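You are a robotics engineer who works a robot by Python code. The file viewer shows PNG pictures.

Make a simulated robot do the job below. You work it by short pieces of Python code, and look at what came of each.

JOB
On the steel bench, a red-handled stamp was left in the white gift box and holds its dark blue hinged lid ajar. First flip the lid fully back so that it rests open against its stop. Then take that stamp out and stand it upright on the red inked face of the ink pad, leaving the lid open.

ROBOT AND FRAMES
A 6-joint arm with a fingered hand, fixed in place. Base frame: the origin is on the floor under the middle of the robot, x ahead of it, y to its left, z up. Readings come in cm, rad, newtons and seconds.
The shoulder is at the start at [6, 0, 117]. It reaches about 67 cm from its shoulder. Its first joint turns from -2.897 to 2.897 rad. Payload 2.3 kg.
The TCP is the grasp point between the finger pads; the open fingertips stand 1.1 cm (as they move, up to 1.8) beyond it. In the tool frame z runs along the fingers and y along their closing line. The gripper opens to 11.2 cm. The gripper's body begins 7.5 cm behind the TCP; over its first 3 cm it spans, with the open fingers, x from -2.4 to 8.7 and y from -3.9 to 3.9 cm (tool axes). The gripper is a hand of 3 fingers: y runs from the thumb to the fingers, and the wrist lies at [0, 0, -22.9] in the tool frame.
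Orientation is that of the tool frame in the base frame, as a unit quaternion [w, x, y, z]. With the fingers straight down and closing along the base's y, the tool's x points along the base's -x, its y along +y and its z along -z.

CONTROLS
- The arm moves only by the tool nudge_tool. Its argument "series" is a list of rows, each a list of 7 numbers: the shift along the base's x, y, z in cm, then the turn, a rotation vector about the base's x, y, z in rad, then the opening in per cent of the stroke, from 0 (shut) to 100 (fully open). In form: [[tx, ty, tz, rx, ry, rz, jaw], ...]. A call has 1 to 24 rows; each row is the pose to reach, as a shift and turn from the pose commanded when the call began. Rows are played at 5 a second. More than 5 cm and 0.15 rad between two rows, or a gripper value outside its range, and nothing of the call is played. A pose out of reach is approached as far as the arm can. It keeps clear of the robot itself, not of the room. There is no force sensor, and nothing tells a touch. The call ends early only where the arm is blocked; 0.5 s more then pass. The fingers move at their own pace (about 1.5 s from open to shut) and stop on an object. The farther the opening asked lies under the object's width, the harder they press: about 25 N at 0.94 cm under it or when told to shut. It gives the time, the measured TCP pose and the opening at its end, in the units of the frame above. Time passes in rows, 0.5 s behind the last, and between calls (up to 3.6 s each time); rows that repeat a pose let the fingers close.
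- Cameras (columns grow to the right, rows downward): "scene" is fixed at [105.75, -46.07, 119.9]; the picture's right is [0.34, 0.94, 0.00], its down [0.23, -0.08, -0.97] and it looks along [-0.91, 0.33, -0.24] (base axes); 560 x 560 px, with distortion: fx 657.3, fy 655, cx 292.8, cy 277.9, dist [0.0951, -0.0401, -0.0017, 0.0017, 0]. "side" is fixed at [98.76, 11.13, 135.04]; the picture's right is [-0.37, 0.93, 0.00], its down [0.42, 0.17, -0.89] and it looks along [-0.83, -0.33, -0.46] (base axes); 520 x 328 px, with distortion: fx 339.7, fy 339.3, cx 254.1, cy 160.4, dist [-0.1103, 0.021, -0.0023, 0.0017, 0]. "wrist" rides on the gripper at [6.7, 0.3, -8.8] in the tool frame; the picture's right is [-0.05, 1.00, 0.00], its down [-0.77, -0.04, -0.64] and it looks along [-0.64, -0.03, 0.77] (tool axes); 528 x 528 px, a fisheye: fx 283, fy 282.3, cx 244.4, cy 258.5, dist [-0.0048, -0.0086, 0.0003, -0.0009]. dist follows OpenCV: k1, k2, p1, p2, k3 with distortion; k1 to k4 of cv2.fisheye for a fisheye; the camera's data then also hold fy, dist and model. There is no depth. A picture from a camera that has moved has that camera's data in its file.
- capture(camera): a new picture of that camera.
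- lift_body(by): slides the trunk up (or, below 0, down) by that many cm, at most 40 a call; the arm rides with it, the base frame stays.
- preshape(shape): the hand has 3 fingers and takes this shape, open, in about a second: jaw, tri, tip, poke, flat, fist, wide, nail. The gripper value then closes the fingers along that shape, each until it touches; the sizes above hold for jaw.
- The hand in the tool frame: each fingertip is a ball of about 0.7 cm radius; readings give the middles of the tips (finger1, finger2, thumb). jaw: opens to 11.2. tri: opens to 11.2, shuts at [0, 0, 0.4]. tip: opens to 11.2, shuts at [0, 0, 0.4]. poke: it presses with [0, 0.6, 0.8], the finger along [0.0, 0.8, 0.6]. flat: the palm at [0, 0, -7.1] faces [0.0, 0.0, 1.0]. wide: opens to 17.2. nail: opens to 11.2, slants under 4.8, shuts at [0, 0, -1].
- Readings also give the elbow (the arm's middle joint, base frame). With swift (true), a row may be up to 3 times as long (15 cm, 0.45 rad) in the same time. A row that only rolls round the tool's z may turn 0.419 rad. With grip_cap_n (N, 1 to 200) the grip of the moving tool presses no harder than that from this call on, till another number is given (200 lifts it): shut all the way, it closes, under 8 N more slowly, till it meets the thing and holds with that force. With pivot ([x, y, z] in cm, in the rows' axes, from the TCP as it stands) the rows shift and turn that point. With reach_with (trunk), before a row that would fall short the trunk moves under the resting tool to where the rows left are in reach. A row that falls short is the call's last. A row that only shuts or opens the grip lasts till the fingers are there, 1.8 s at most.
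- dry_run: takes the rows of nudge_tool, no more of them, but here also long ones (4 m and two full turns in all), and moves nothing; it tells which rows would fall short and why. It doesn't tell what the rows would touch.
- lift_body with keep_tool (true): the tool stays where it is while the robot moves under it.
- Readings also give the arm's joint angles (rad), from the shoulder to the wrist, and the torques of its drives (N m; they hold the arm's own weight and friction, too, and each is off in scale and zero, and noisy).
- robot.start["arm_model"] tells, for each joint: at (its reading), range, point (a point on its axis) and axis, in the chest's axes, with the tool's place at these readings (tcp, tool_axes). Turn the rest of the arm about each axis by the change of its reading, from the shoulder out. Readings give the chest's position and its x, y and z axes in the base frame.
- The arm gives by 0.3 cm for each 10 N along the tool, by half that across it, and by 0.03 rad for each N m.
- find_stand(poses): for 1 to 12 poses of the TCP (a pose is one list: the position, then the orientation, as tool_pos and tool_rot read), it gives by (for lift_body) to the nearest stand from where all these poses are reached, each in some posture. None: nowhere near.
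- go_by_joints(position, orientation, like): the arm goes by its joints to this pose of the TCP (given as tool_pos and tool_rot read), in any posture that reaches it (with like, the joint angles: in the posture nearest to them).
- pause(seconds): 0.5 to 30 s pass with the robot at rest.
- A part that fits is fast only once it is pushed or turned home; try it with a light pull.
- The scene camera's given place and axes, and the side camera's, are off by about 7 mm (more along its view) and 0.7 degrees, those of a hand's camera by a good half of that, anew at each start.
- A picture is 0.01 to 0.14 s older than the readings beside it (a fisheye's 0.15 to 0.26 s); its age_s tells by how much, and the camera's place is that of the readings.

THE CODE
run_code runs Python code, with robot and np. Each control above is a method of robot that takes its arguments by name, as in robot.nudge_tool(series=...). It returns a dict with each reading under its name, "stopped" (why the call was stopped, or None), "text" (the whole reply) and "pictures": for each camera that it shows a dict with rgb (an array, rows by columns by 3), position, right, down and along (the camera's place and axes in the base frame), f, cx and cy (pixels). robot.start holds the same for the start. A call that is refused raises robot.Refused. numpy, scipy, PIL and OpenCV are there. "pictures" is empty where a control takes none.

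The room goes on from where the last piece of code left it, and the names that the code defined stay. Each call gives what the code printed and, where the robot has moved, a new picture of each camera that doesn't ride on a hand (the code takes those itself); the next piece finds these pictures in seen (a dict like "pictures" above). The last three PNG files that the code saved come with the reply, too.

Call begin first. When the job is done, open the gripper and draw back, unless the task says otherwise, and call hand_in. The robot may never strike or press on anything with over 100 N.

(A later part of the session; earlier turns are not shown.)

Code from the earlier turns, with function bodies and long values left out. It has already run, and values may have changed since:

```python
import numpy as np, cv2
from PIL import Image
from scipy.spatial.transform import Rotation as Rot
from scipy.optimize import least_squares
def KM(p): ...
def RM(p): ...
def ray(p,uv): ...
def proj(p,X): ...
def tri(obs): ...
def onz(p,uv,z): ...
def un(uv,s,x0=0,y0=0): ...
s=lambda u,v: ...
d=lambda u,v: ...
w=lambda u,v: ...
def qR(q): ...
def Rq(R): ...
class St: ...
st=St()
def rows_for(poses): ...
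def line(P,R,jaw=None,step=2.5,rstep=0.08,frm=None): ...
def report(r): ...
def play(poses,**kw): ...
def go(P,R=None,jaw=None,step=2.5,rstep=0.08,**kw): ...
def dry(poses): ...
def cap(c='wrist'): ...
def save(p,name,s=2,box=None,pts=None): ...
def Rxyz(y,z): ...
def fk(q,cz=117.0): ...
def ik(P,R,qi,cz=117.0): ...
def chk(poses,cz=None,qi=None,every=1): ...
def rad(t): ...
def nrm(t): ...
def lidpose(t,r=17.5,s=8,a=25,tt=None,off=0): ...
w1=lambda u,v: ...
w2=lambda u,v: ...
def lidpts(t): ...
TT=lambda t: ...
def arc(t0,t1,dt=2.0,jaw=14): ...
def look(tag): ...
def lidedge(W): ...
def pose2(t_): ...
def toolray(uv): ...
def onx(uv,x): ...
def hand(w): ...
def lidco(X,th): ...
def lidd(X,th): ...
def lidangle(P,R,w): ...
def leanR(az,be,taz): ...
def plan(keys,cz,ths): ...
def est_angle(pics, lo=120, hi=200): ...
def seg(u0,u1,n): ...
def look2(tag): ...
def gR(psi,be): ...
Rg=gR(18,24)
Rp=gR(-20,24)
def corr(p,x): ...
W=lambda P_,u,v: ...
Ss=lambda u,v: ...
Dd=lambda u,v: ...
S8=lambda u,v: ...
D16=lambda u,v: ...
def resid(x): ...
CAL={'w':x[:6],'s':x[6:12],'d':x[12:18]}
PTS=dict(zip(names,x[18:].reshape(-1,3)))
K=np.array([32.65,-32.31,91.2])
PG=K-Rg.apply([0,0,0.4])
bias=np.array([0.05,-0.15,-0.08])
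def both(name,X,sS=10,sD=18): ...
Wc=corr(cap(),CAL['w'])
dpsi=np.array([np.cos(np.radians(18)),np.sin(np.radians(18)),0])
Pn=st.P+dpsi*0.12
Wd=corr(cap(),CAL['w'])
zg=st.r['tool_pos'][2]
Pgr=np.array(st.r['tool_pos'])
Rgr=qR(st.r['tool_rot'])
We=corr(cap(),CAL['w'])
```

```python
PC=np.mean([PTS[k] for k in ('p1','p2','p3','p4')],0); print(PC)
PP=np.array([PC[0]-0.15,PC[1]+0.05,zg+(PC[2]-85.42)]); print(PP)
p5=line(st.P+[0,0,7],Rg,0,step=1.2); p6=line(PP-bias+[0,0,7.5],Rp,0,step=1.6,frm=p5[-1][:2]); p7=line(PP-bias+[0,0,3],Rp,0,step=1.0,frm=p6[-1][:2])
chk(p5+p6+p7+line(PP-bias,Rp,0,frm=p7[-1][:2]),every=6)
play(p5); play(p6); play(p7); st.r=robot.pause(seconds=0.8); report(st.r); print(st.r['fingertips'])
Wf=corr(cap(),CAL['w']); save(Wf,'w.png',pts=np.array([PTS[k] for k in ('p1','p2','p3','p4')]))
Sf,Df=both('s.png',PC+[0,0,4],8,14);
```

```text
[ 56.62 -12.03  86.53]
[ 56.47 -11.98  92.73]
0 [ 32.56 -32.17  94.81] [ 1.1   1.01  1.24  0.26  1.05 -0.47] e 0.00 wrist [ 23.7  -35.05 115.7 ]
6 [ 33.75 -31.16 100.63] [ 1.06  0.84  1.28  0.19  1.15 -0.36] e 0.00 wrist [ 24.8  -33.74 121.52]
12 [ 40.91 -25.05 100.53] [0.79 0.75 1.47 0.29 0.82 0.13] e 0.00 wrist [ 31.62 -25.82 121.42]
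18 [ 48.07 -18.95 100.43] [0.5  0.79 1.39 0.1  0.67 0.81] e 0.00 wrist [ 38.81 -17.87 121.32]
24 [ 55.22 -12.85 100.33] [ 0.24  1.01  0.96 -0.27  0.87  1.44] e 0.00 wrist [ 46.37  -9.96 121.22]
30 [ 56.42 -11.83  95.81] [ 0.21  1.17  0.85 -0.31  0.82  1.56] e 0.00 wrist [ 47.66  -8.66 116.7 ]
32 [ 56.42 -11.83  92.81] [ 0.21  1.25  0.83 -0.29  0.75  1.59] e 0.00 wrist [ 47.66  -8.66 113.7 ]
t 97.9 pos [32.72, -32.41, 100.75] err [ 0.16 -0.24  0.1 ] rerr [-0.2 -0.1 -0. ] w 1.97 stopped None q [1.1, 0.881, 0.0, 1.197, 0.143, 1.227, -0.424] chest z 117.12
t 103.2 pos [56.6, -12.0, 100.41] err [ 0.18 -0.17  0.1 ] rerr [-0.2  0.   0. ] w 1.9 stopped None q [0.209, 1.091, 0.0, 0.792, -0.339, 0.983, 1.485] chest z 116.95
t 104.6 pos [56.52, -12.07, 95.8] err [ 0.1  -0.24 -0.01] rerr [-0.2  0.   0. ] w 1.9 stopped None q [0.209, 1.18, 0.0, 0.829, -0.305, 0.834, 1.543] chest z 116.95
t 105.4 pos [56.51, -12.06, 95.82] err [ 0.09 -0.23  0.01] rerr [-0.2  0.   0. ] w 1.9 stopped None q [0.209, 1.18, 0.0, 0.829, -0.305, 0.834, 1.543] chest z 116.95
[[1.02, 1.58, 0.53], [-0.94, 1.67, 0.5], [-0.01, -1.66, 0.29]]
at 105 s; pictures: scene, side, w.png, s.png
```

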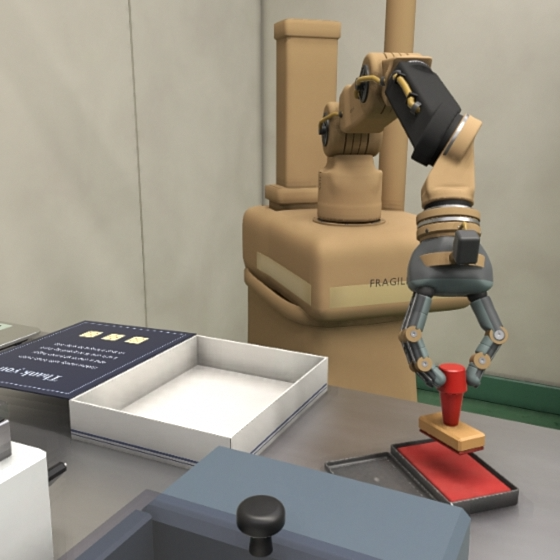

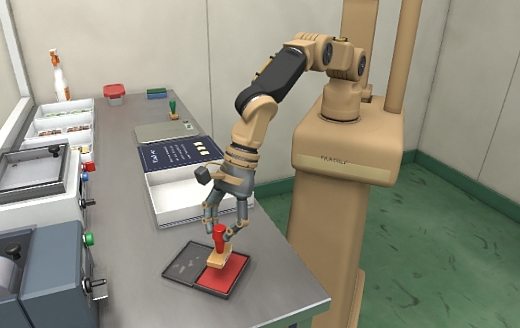

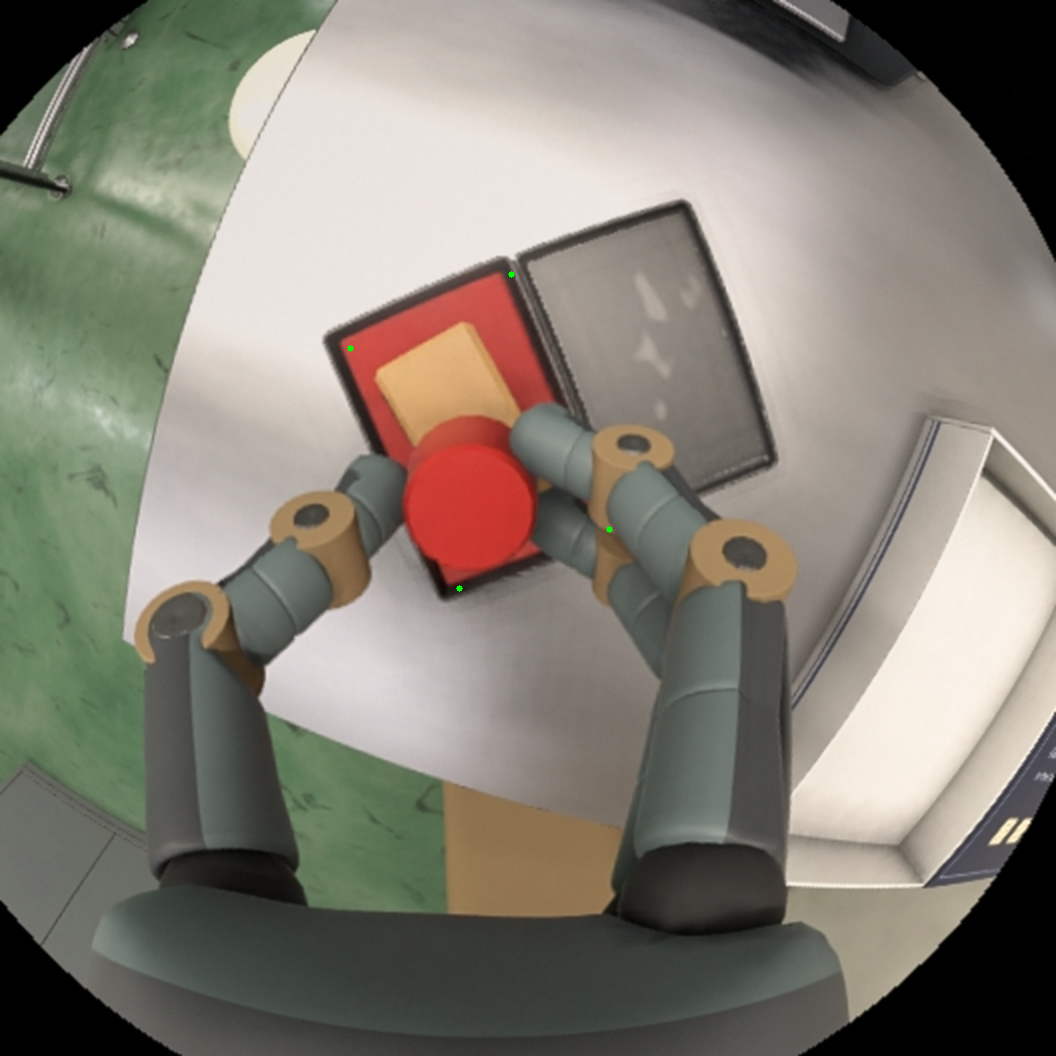

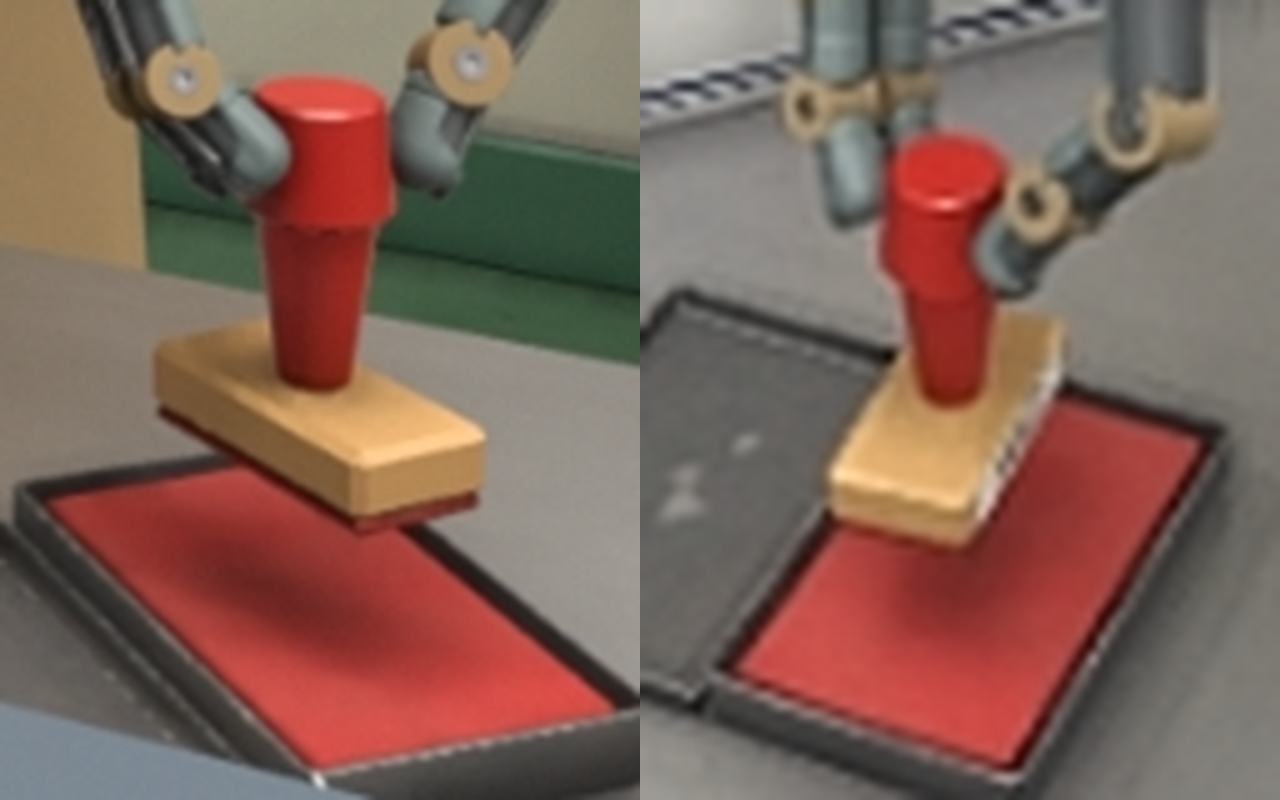

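```python
Rf=qR(st.r['tool_rot']); Pf=np.array(st.r['tool_pos'])
ref=[onz(Wd,un((465,505),2),92.4),onz(Wd,un((469,331),2),86.7),onz(Wd,un((381,383),2),86.7)]
axis0=np.array([ref[0][0],ref[0][1],91.2]); print(ref)
obs=[un((469,506),2),un((466,321),2),un((375,374),2)]
def model(x,X):
    Xs=Rot.from_rotvec(x[:3]).apply(np.array(X)-axis0)+axis0+np.r_[x[3:5],0]
    return Rf.apply(Rgr.inv().apply(Xs-Pgr))+Pf
o=least_squares(lambda x:np.r_[(proj(Wf,model(x,ref))-obs).ravel(),x[3:5]*2],np.zeros(5)); print(np.degrees(o.x[:3]),o.x[3:],o.fun)
top,bot=model(o.x,[ref[0],[ref[0][0],ref[0][1],85.42]]); ax=(top-bot)/np.linalg.norm(top-bot); print('top',top,'bot',bot,'axis deg',np.degrees(ax[:2]))
for uv in [(501,273),(341,345),(447,584)]: print(onz(Wf,un(uv,2),86.53))
sc=lambda p_,sc_,u,v:(p_,(lambda c,w_,h_:((u+.5)*2*w_/640-.5+int(c[0])-w_,(v+.5)*2*h_/800-.5+int(c[1])-h_))(proj(p_,PC+[0,0,4]),int(640/sc_/2),int(800/sc_/2)))
print('top',tri([sc(Sf,5,322,98),sc(Df,9,950-640,168)]),'neck',tri([sc(Sf,5,313,375),sc(Df,9,951-640,385)]))
print('corner bottom',tri([sc(Sf,5,358,534),sc(Df,9,832-640,520)]),tri([sc(Sf,5,477,505),sc(Df,9,965-640,548)]))
print('pad',tri([sc(Sf,5,325,775),sc(Df,9,735-640,668)]),tri([sc(Sf,5,615,708),sc(Df,9,1013-640,763)]))
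```

```text
[array([ 32.84, -32.18,  92.4 ]), array([ 35.99, -31.1 ,  86.7 ]), array([ 34.05, -29.14,  86.7 ])]
[ 2.79 -2.37 -0.5 ] [0.02 0.  ] [ 0.04  0.03 -0.54  0.32  0.51 -0.37  0.03  0.01]
top [ 56.7  -12.12  96.6 ] bot [ 57.13 -12.04  89.63] axis deg [-3.59 -0.68]
[ 61.72 -14.85  86.53]
[61.69 -8.73 86.53]
[52.06 -8.63 86.53]
top (array([ 56.34, -12.32,  96.57]), array([0.01, 0.01])) neck (array([ 56.73, -12.41,  91.23]), array([0.01, 0.01]))
corner bottom (array([ 59.91, -13.51,  89.91]), array([0.04, 0.04])) (array([ 59.53, -10.79,  89.83]), array([0.05, 0.05]))
pad (array([ 61.56, -15.1 ,  86.57]), array([0.11, 0.11])) (array([61.43, -9.  , 86.5 ]), array([0.01, 0.01]))
at 105 s; pictures: none, as the robot has not moved
```

```python
Rp2=Rot.from_rotvec(np.radians([-0.3,3.4,0]))*Rp
P2=st.P+[-0.35,0.25,0]
pl=line(P2,Rp2,0,rstep=0.02); pl+=line(P2+[0,0,-2.7],Rp2,0,step=0.5,frm=pl[-1][:2]); chk(pl+line(P2+[0,0,-3.3],Rp2,0,frm=pl[-1][:2]),every=3)
play(pl); st.r=robot.pause(seconds=0.6); report(st.r)
Wg=corr(cap(),CAL['w']); save(Wg,'w.png'); both('s.png',PC+[0,0,2.5],9,15);
```

```text
0 [ 56.3  -11.74  95.81] [ 0.2   1.19  0.81 -0.33  0.88  1.54] e 0.00 wrist [ 47.96  -8.54 116.86]
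3 [ 56.07 -11.58  95.36] [ 0.19  1.24  0.7  -0.37  0.99  1.52] e 0.00 wrist [ 48.56  -8.3  116.72]
6 [ 56.07 -11.58  94.01] [ 0.19  1.27  0.7  -0.36  0.95  1.53] e 0.00 wrist [ 48.56  -8.3  115.37]
9 [ 56.07 -11.58  92.51] [ 0.19  1.31  0.68 -0.36  0.92  1.54] e 0.00 wrist [ 48.56  -8.3  113.87]
t 107.5 pos [56.24, -11.57, 92.97] err [ 0.17  0.01 -0.14] rerr [-0.2 -0.   0.2] w 1.9 stopped None q [0.195, 1.312, 0.0, 0.663, -0.36, 0.944, 1.527] chest z 116.95
t 108.1 pos [56.24, -11.57, 92.99] err [ 0.17  0.01 -0.12] rerr [-0.2 -0.   0.2] w 1.9 stopped None q [0.195, 1.312, 0.0, 0.663, -0.36, 0.944, 1.527] chest z 116.95
at 108 s; pictures: scene, side, w.png, s.png
```

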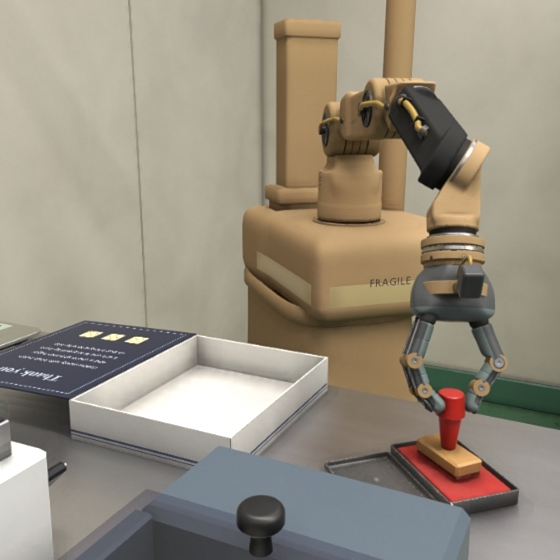

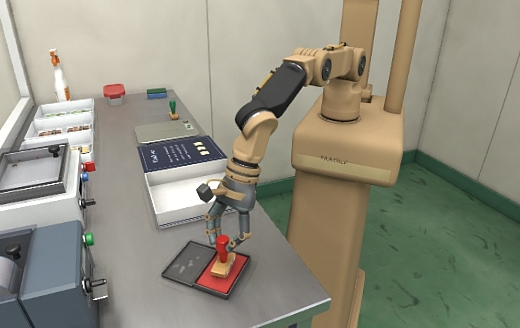

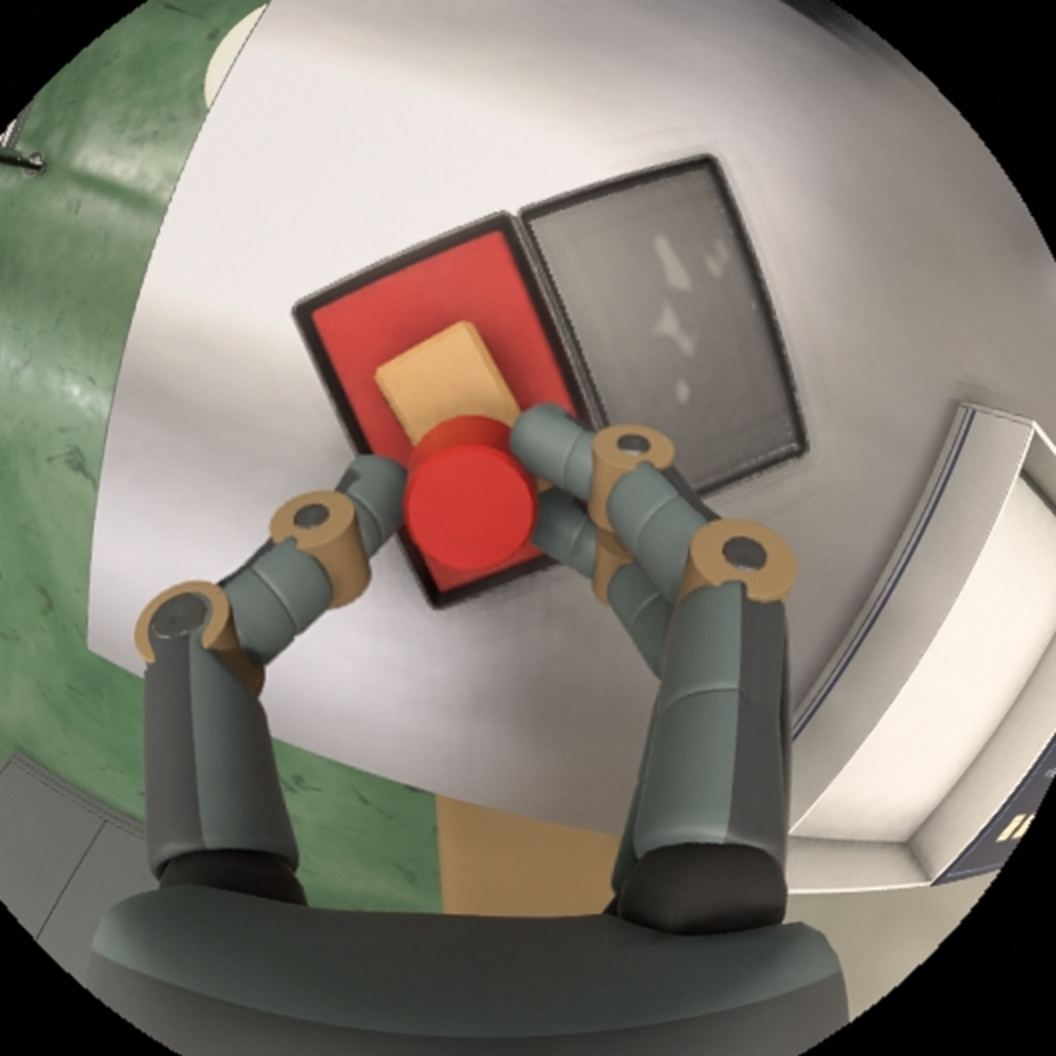

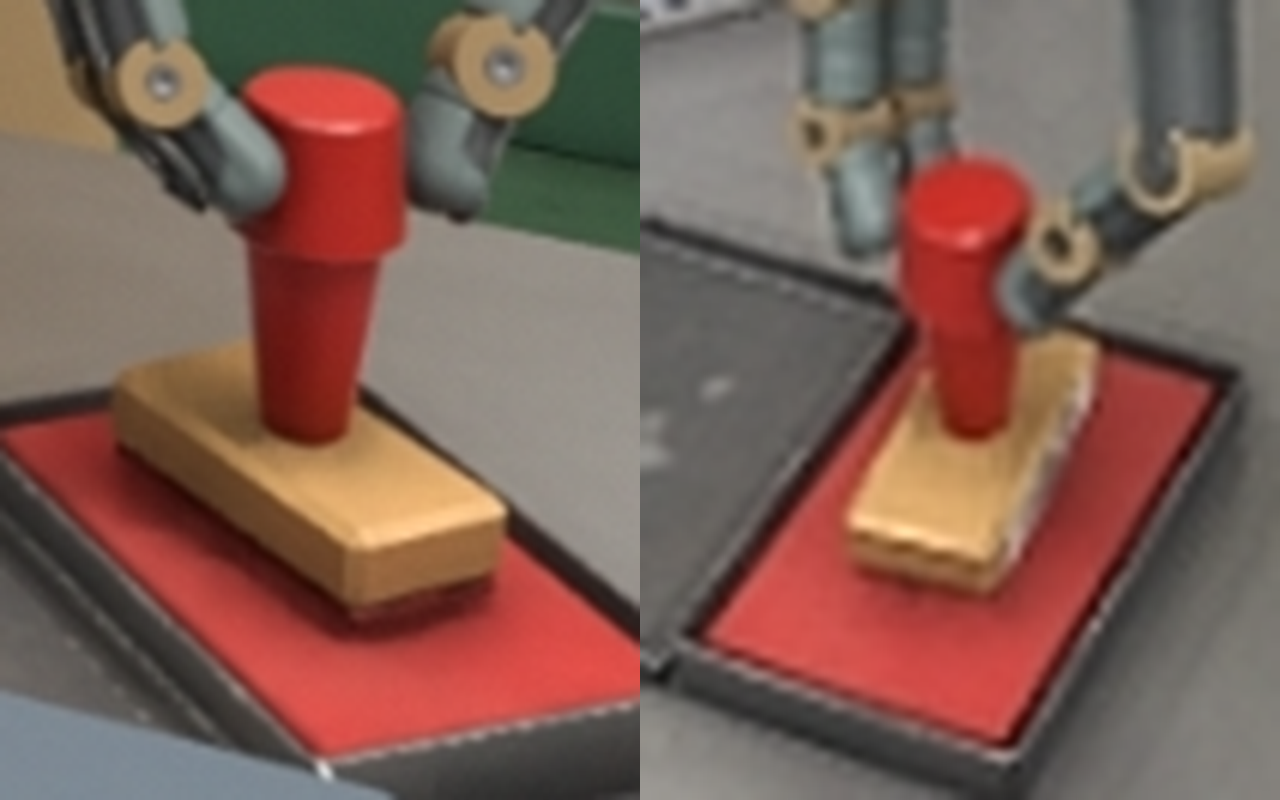

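```python
go(st.P+[0.1,-0.1,-0.42],st.R,0,step=0.15); st.r=robot.pause(seconds=0.6); report(st.r); print(st.r['fingertips'])
Wh=corr(cap(),CAL['w']); save(Wh,'w.png'); both('s.png',PC+[0,0,2.5],9,15);
```

```text
t 109.0 pos [56.33, -11.92, 92.87] err [ 0.16 -0.24  0.18] rerr [-0.2 -0.1  0.2] w 1.93 stopped None q [0.199, 1.33, 0.0, 0.635, -0.36, 0.955, 1.518] chest z 116.95
t 109.6 pos [56.32, -11.92, 92.86] err [ 0.15 -0.24  0.17] rerr [-0.2 -0.1  0.2] w 1.96 stopped None q [0.199, 1.332, 0.0, 0.634, -0.36, 0.955, 1.518] chest z 116.95
[[1.01, 1.5, 0.38], [-0.94, 1.67, 0.5], [-0.01, -1.66, 0.29]]
at 110 s; pictures: scene, side, w.png, s.png
```

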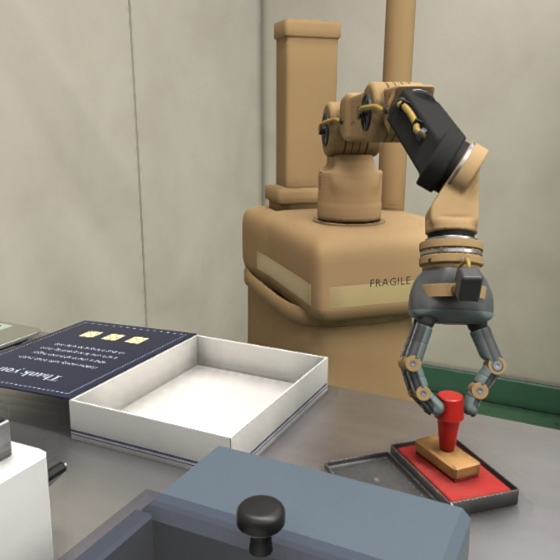

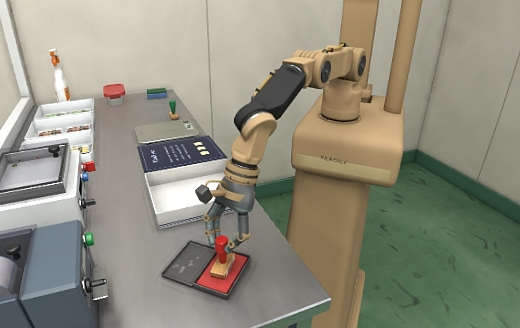

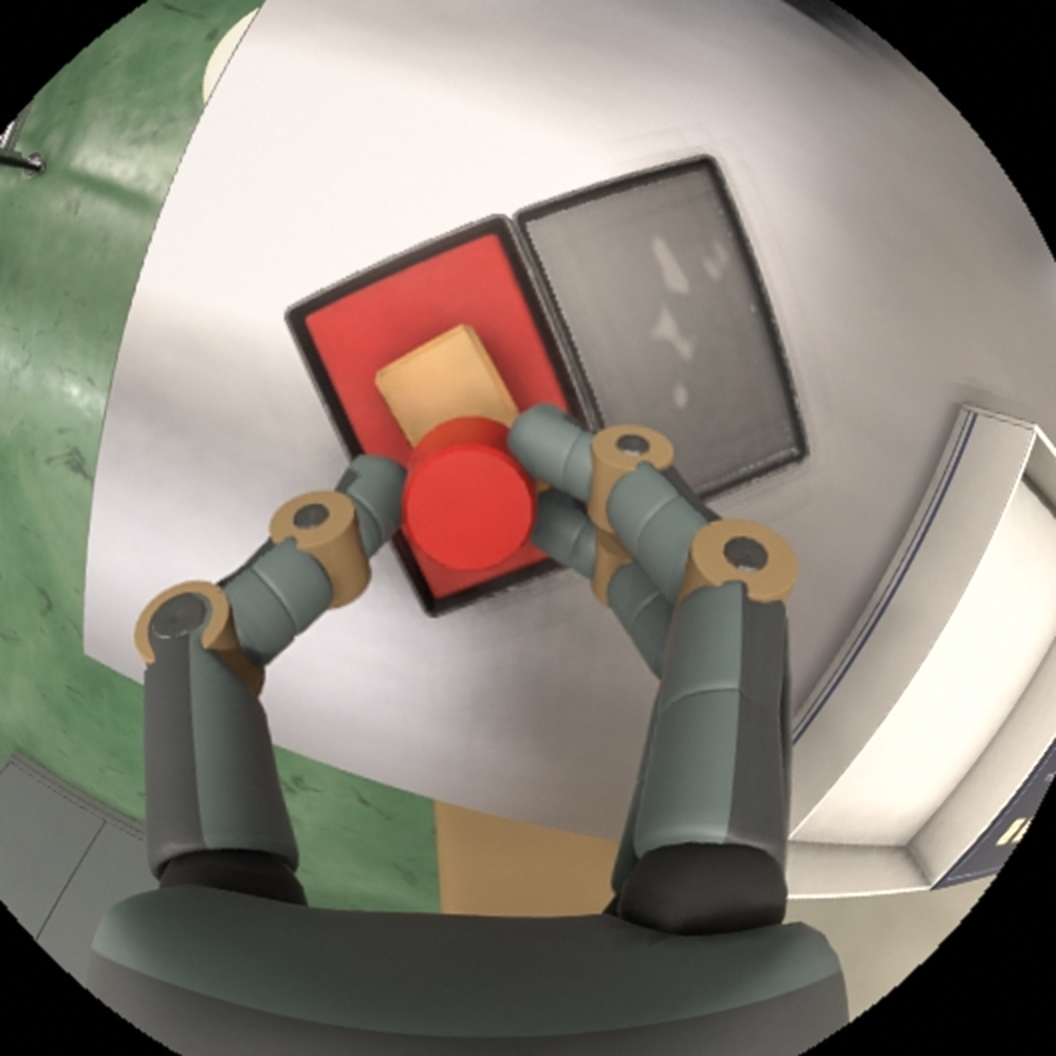

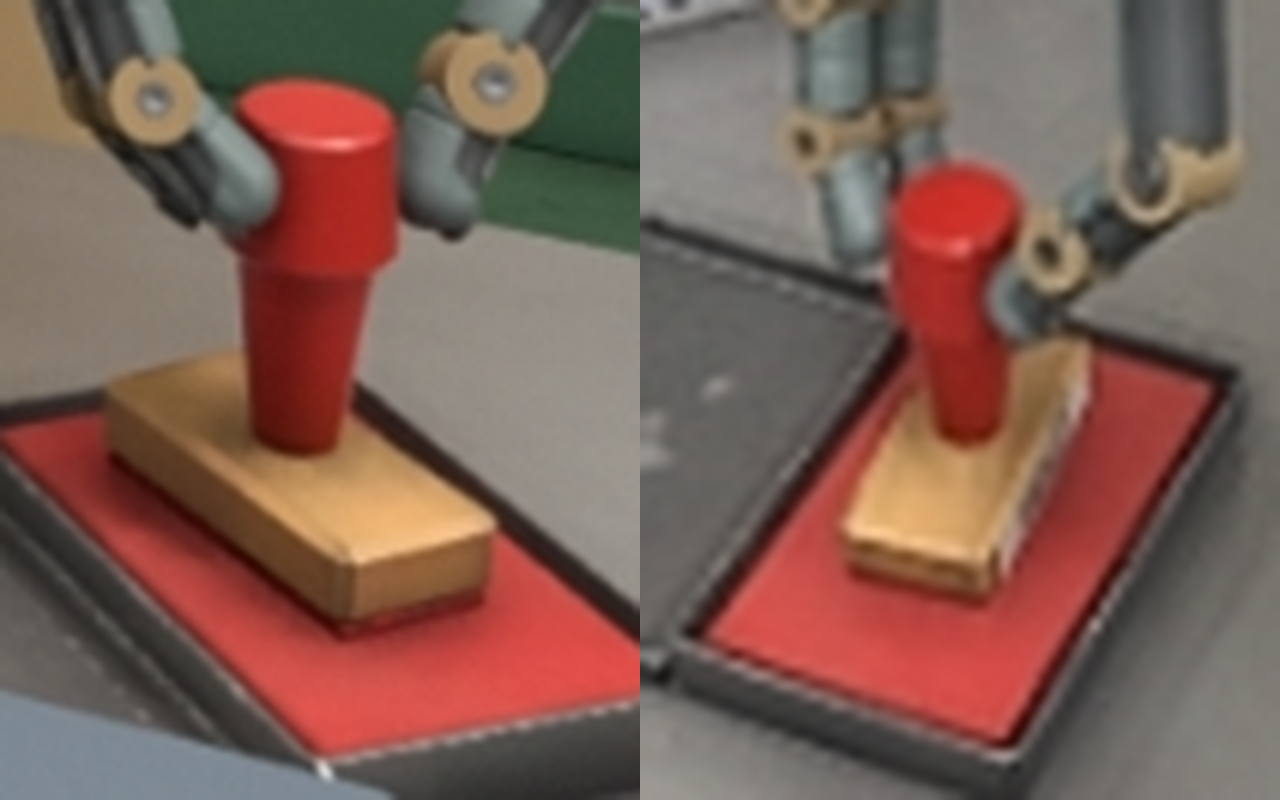

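```python
play([(st.P,st.R,j) for j in (18,21,24,28,34,42,52,60,60)]); both('a.png',PC+[0,0,2.5],9,15)
pl=line(st.P-st.R.apply([0,0,5]),st.R,60,step=1.0); pl+=line([47,-9,106],gR(-15,15),100,frm=pl[-1][:2]); chk(pl,every=4)
play(pl); st.r=robot.pause(seconds=3); report(st.r)
Wi=corr(cap(),CAL['w']); save(Wi,'w.png'); Si,Di=both('s.png',PC+[0,0,2.5],8,13); print(est_angle([(cap('scene'),'side'),(cap('side'),'free')]))
```

```text
t 113.2 pos [56.27, -11.85, 92.82] err [ 0.1  -0.17  0.13] rerr [-0.2 -0.1  0.1] w 6.6 stopped None q [0.199, 1.333, 0.0, 0.634, -0.36, 0.953, 1.518] chest z 116.95
0 [ 55.84 -11.53  93.63] [ 0.19  1.26  0.74 -0.35  0.91  1.55] e 0.00 wrist [ 48.34  -8.25 114.98]
4 [ 54.53 -10.96  97.36] [ 0.19  1.07  0.96 -0.35  0.88  1.57] e 0.00 wrist [ 47.03  -7.68 118.72]
8 [ 48.51  -9.39 104.27] [ 0.2   0.69  1.33 -0.3   0.98  1.4 ] e 0.00 wrist [ 42.4   -7.53 126.23]
9 [ 47.  -9. 106.] [ 0.21  0.61  1.38 -0.3   1.04  1.36] e 0.00 wrist [ 41.27  -7.48 128.09]
t 115.7 pos [47.18, -8.96, 105.9] err [ 0.18  0.04 -0.1 ] rerr [-0.  -0.3 -0.1] w 11.18 stopped None q [0.213, 0.611, 0.0, 1.388, -0.29, 1.025, 1.358] chest z 116.95
t 118.7 pos [47.22, -9.01, 105.87] err [ 0.22 -0.01 -0.13] rerr [-0.  -0.3 -0.1] w 11.18 stopped None q [0.213, 0.616, 0.0, 1.379, -0.291, 1.03, 1.354] chest z 116.95
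[182.5, 178.4]
at 119 s; pictures: scene, side, a.png, w.png, s.png
```

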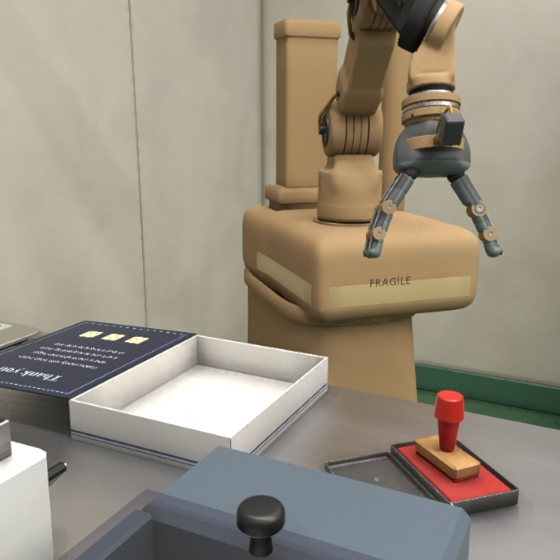

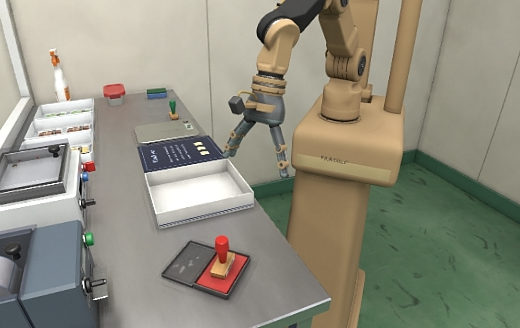

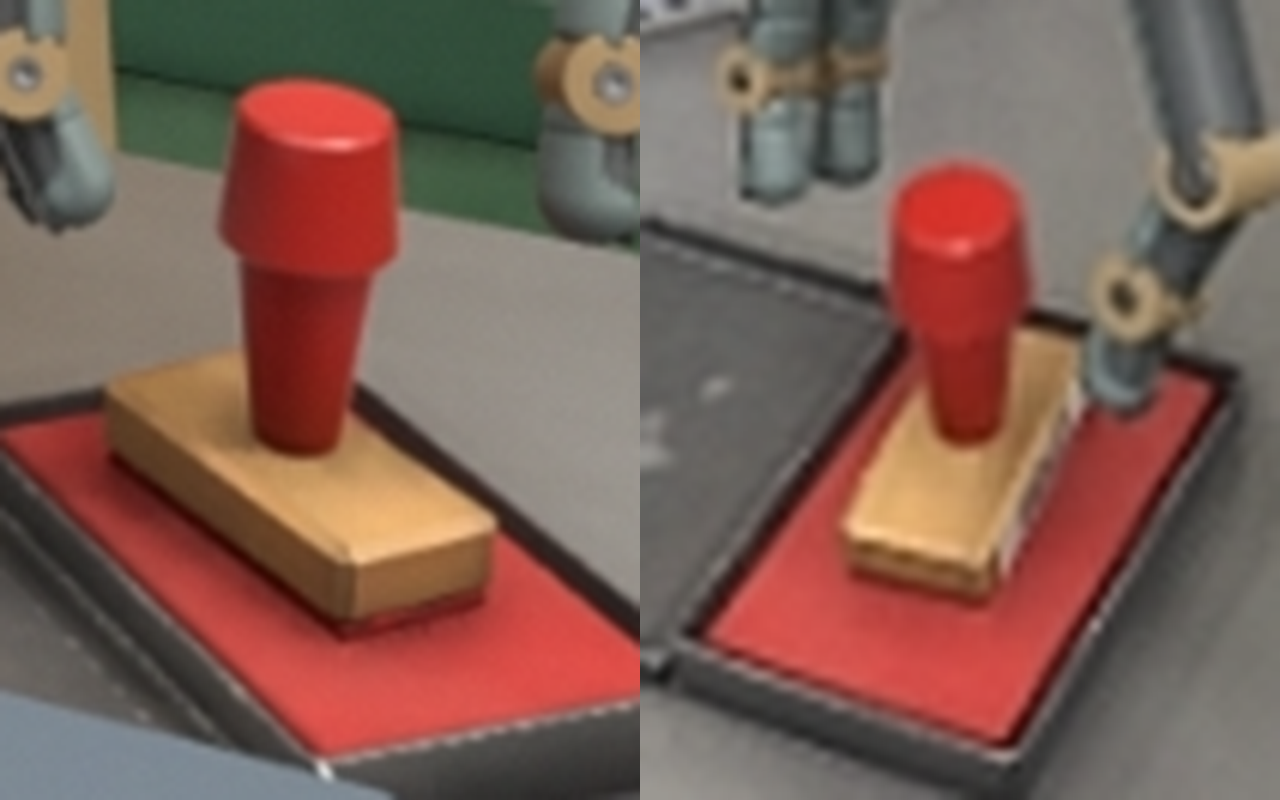

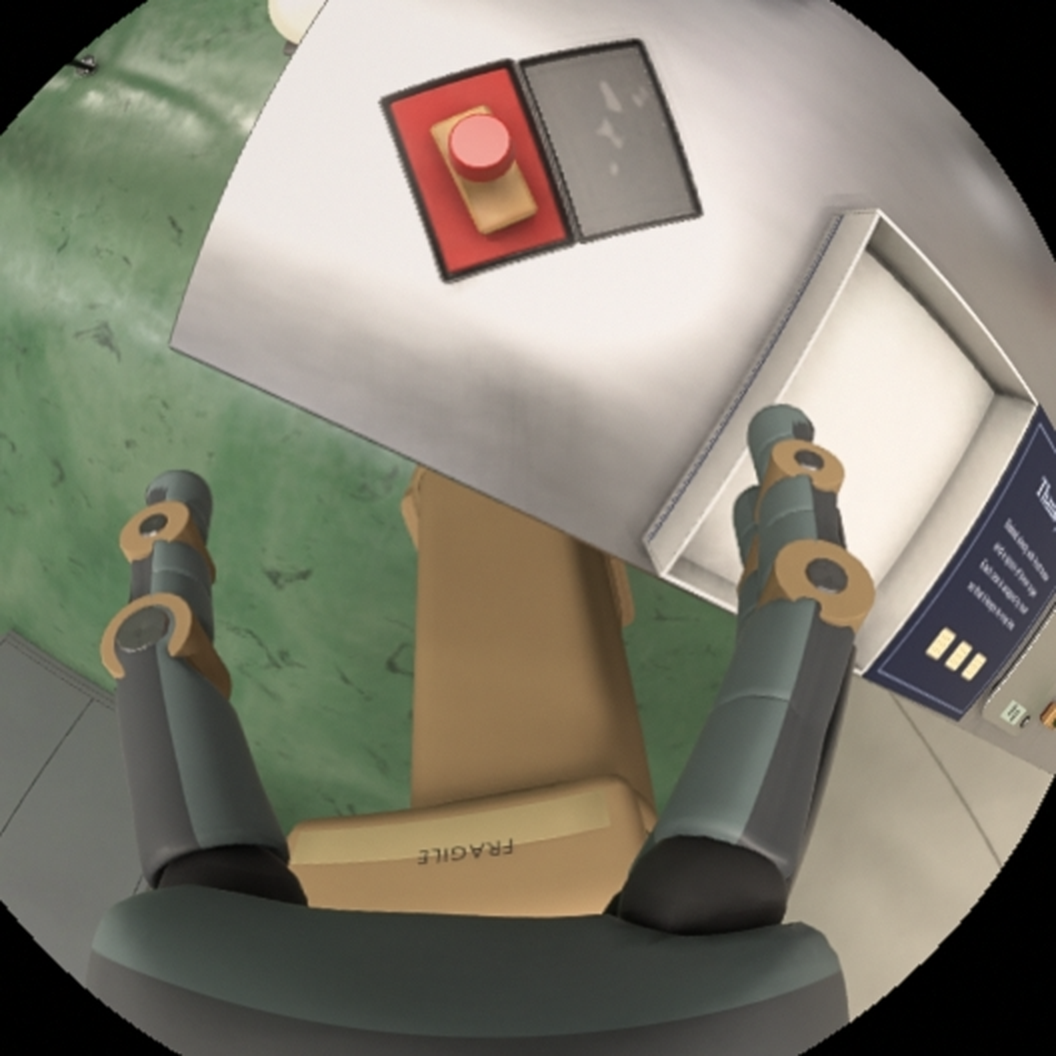

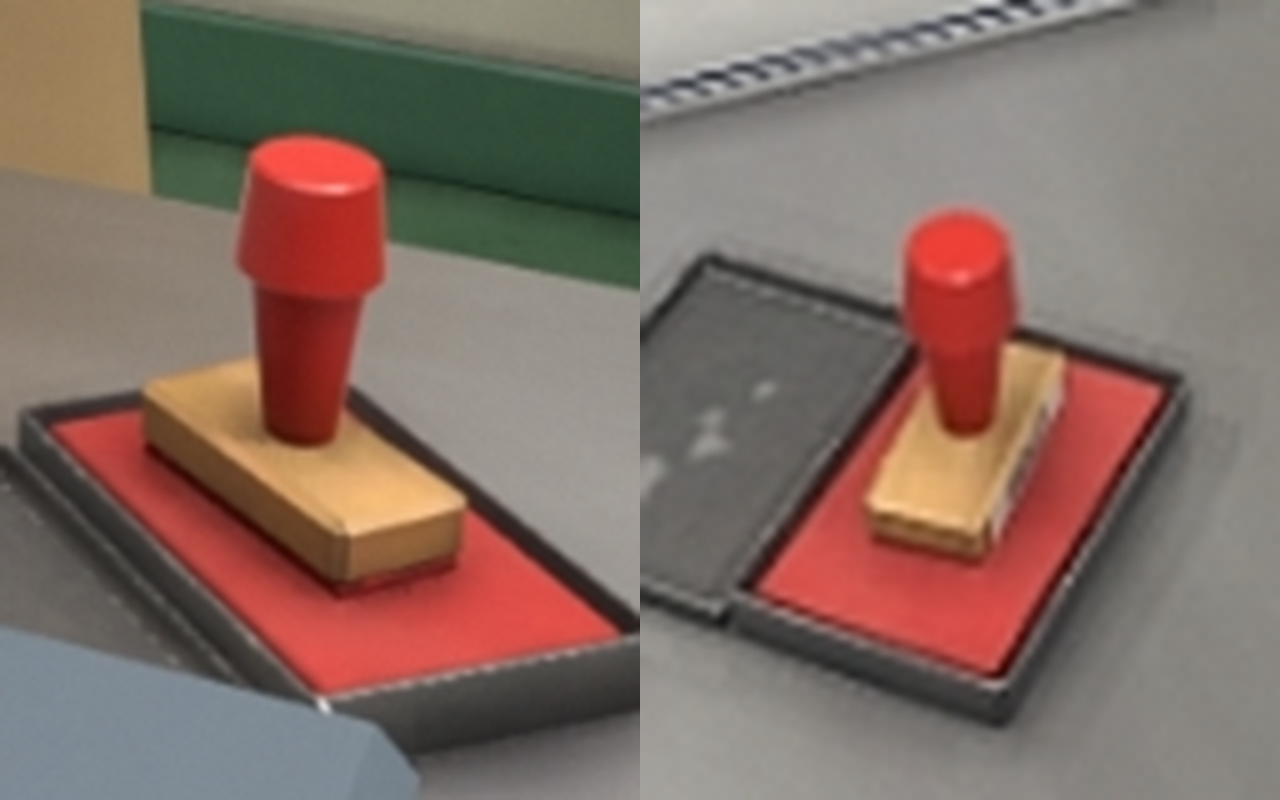

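Request:
hand_in()

```text
Handed in.
```

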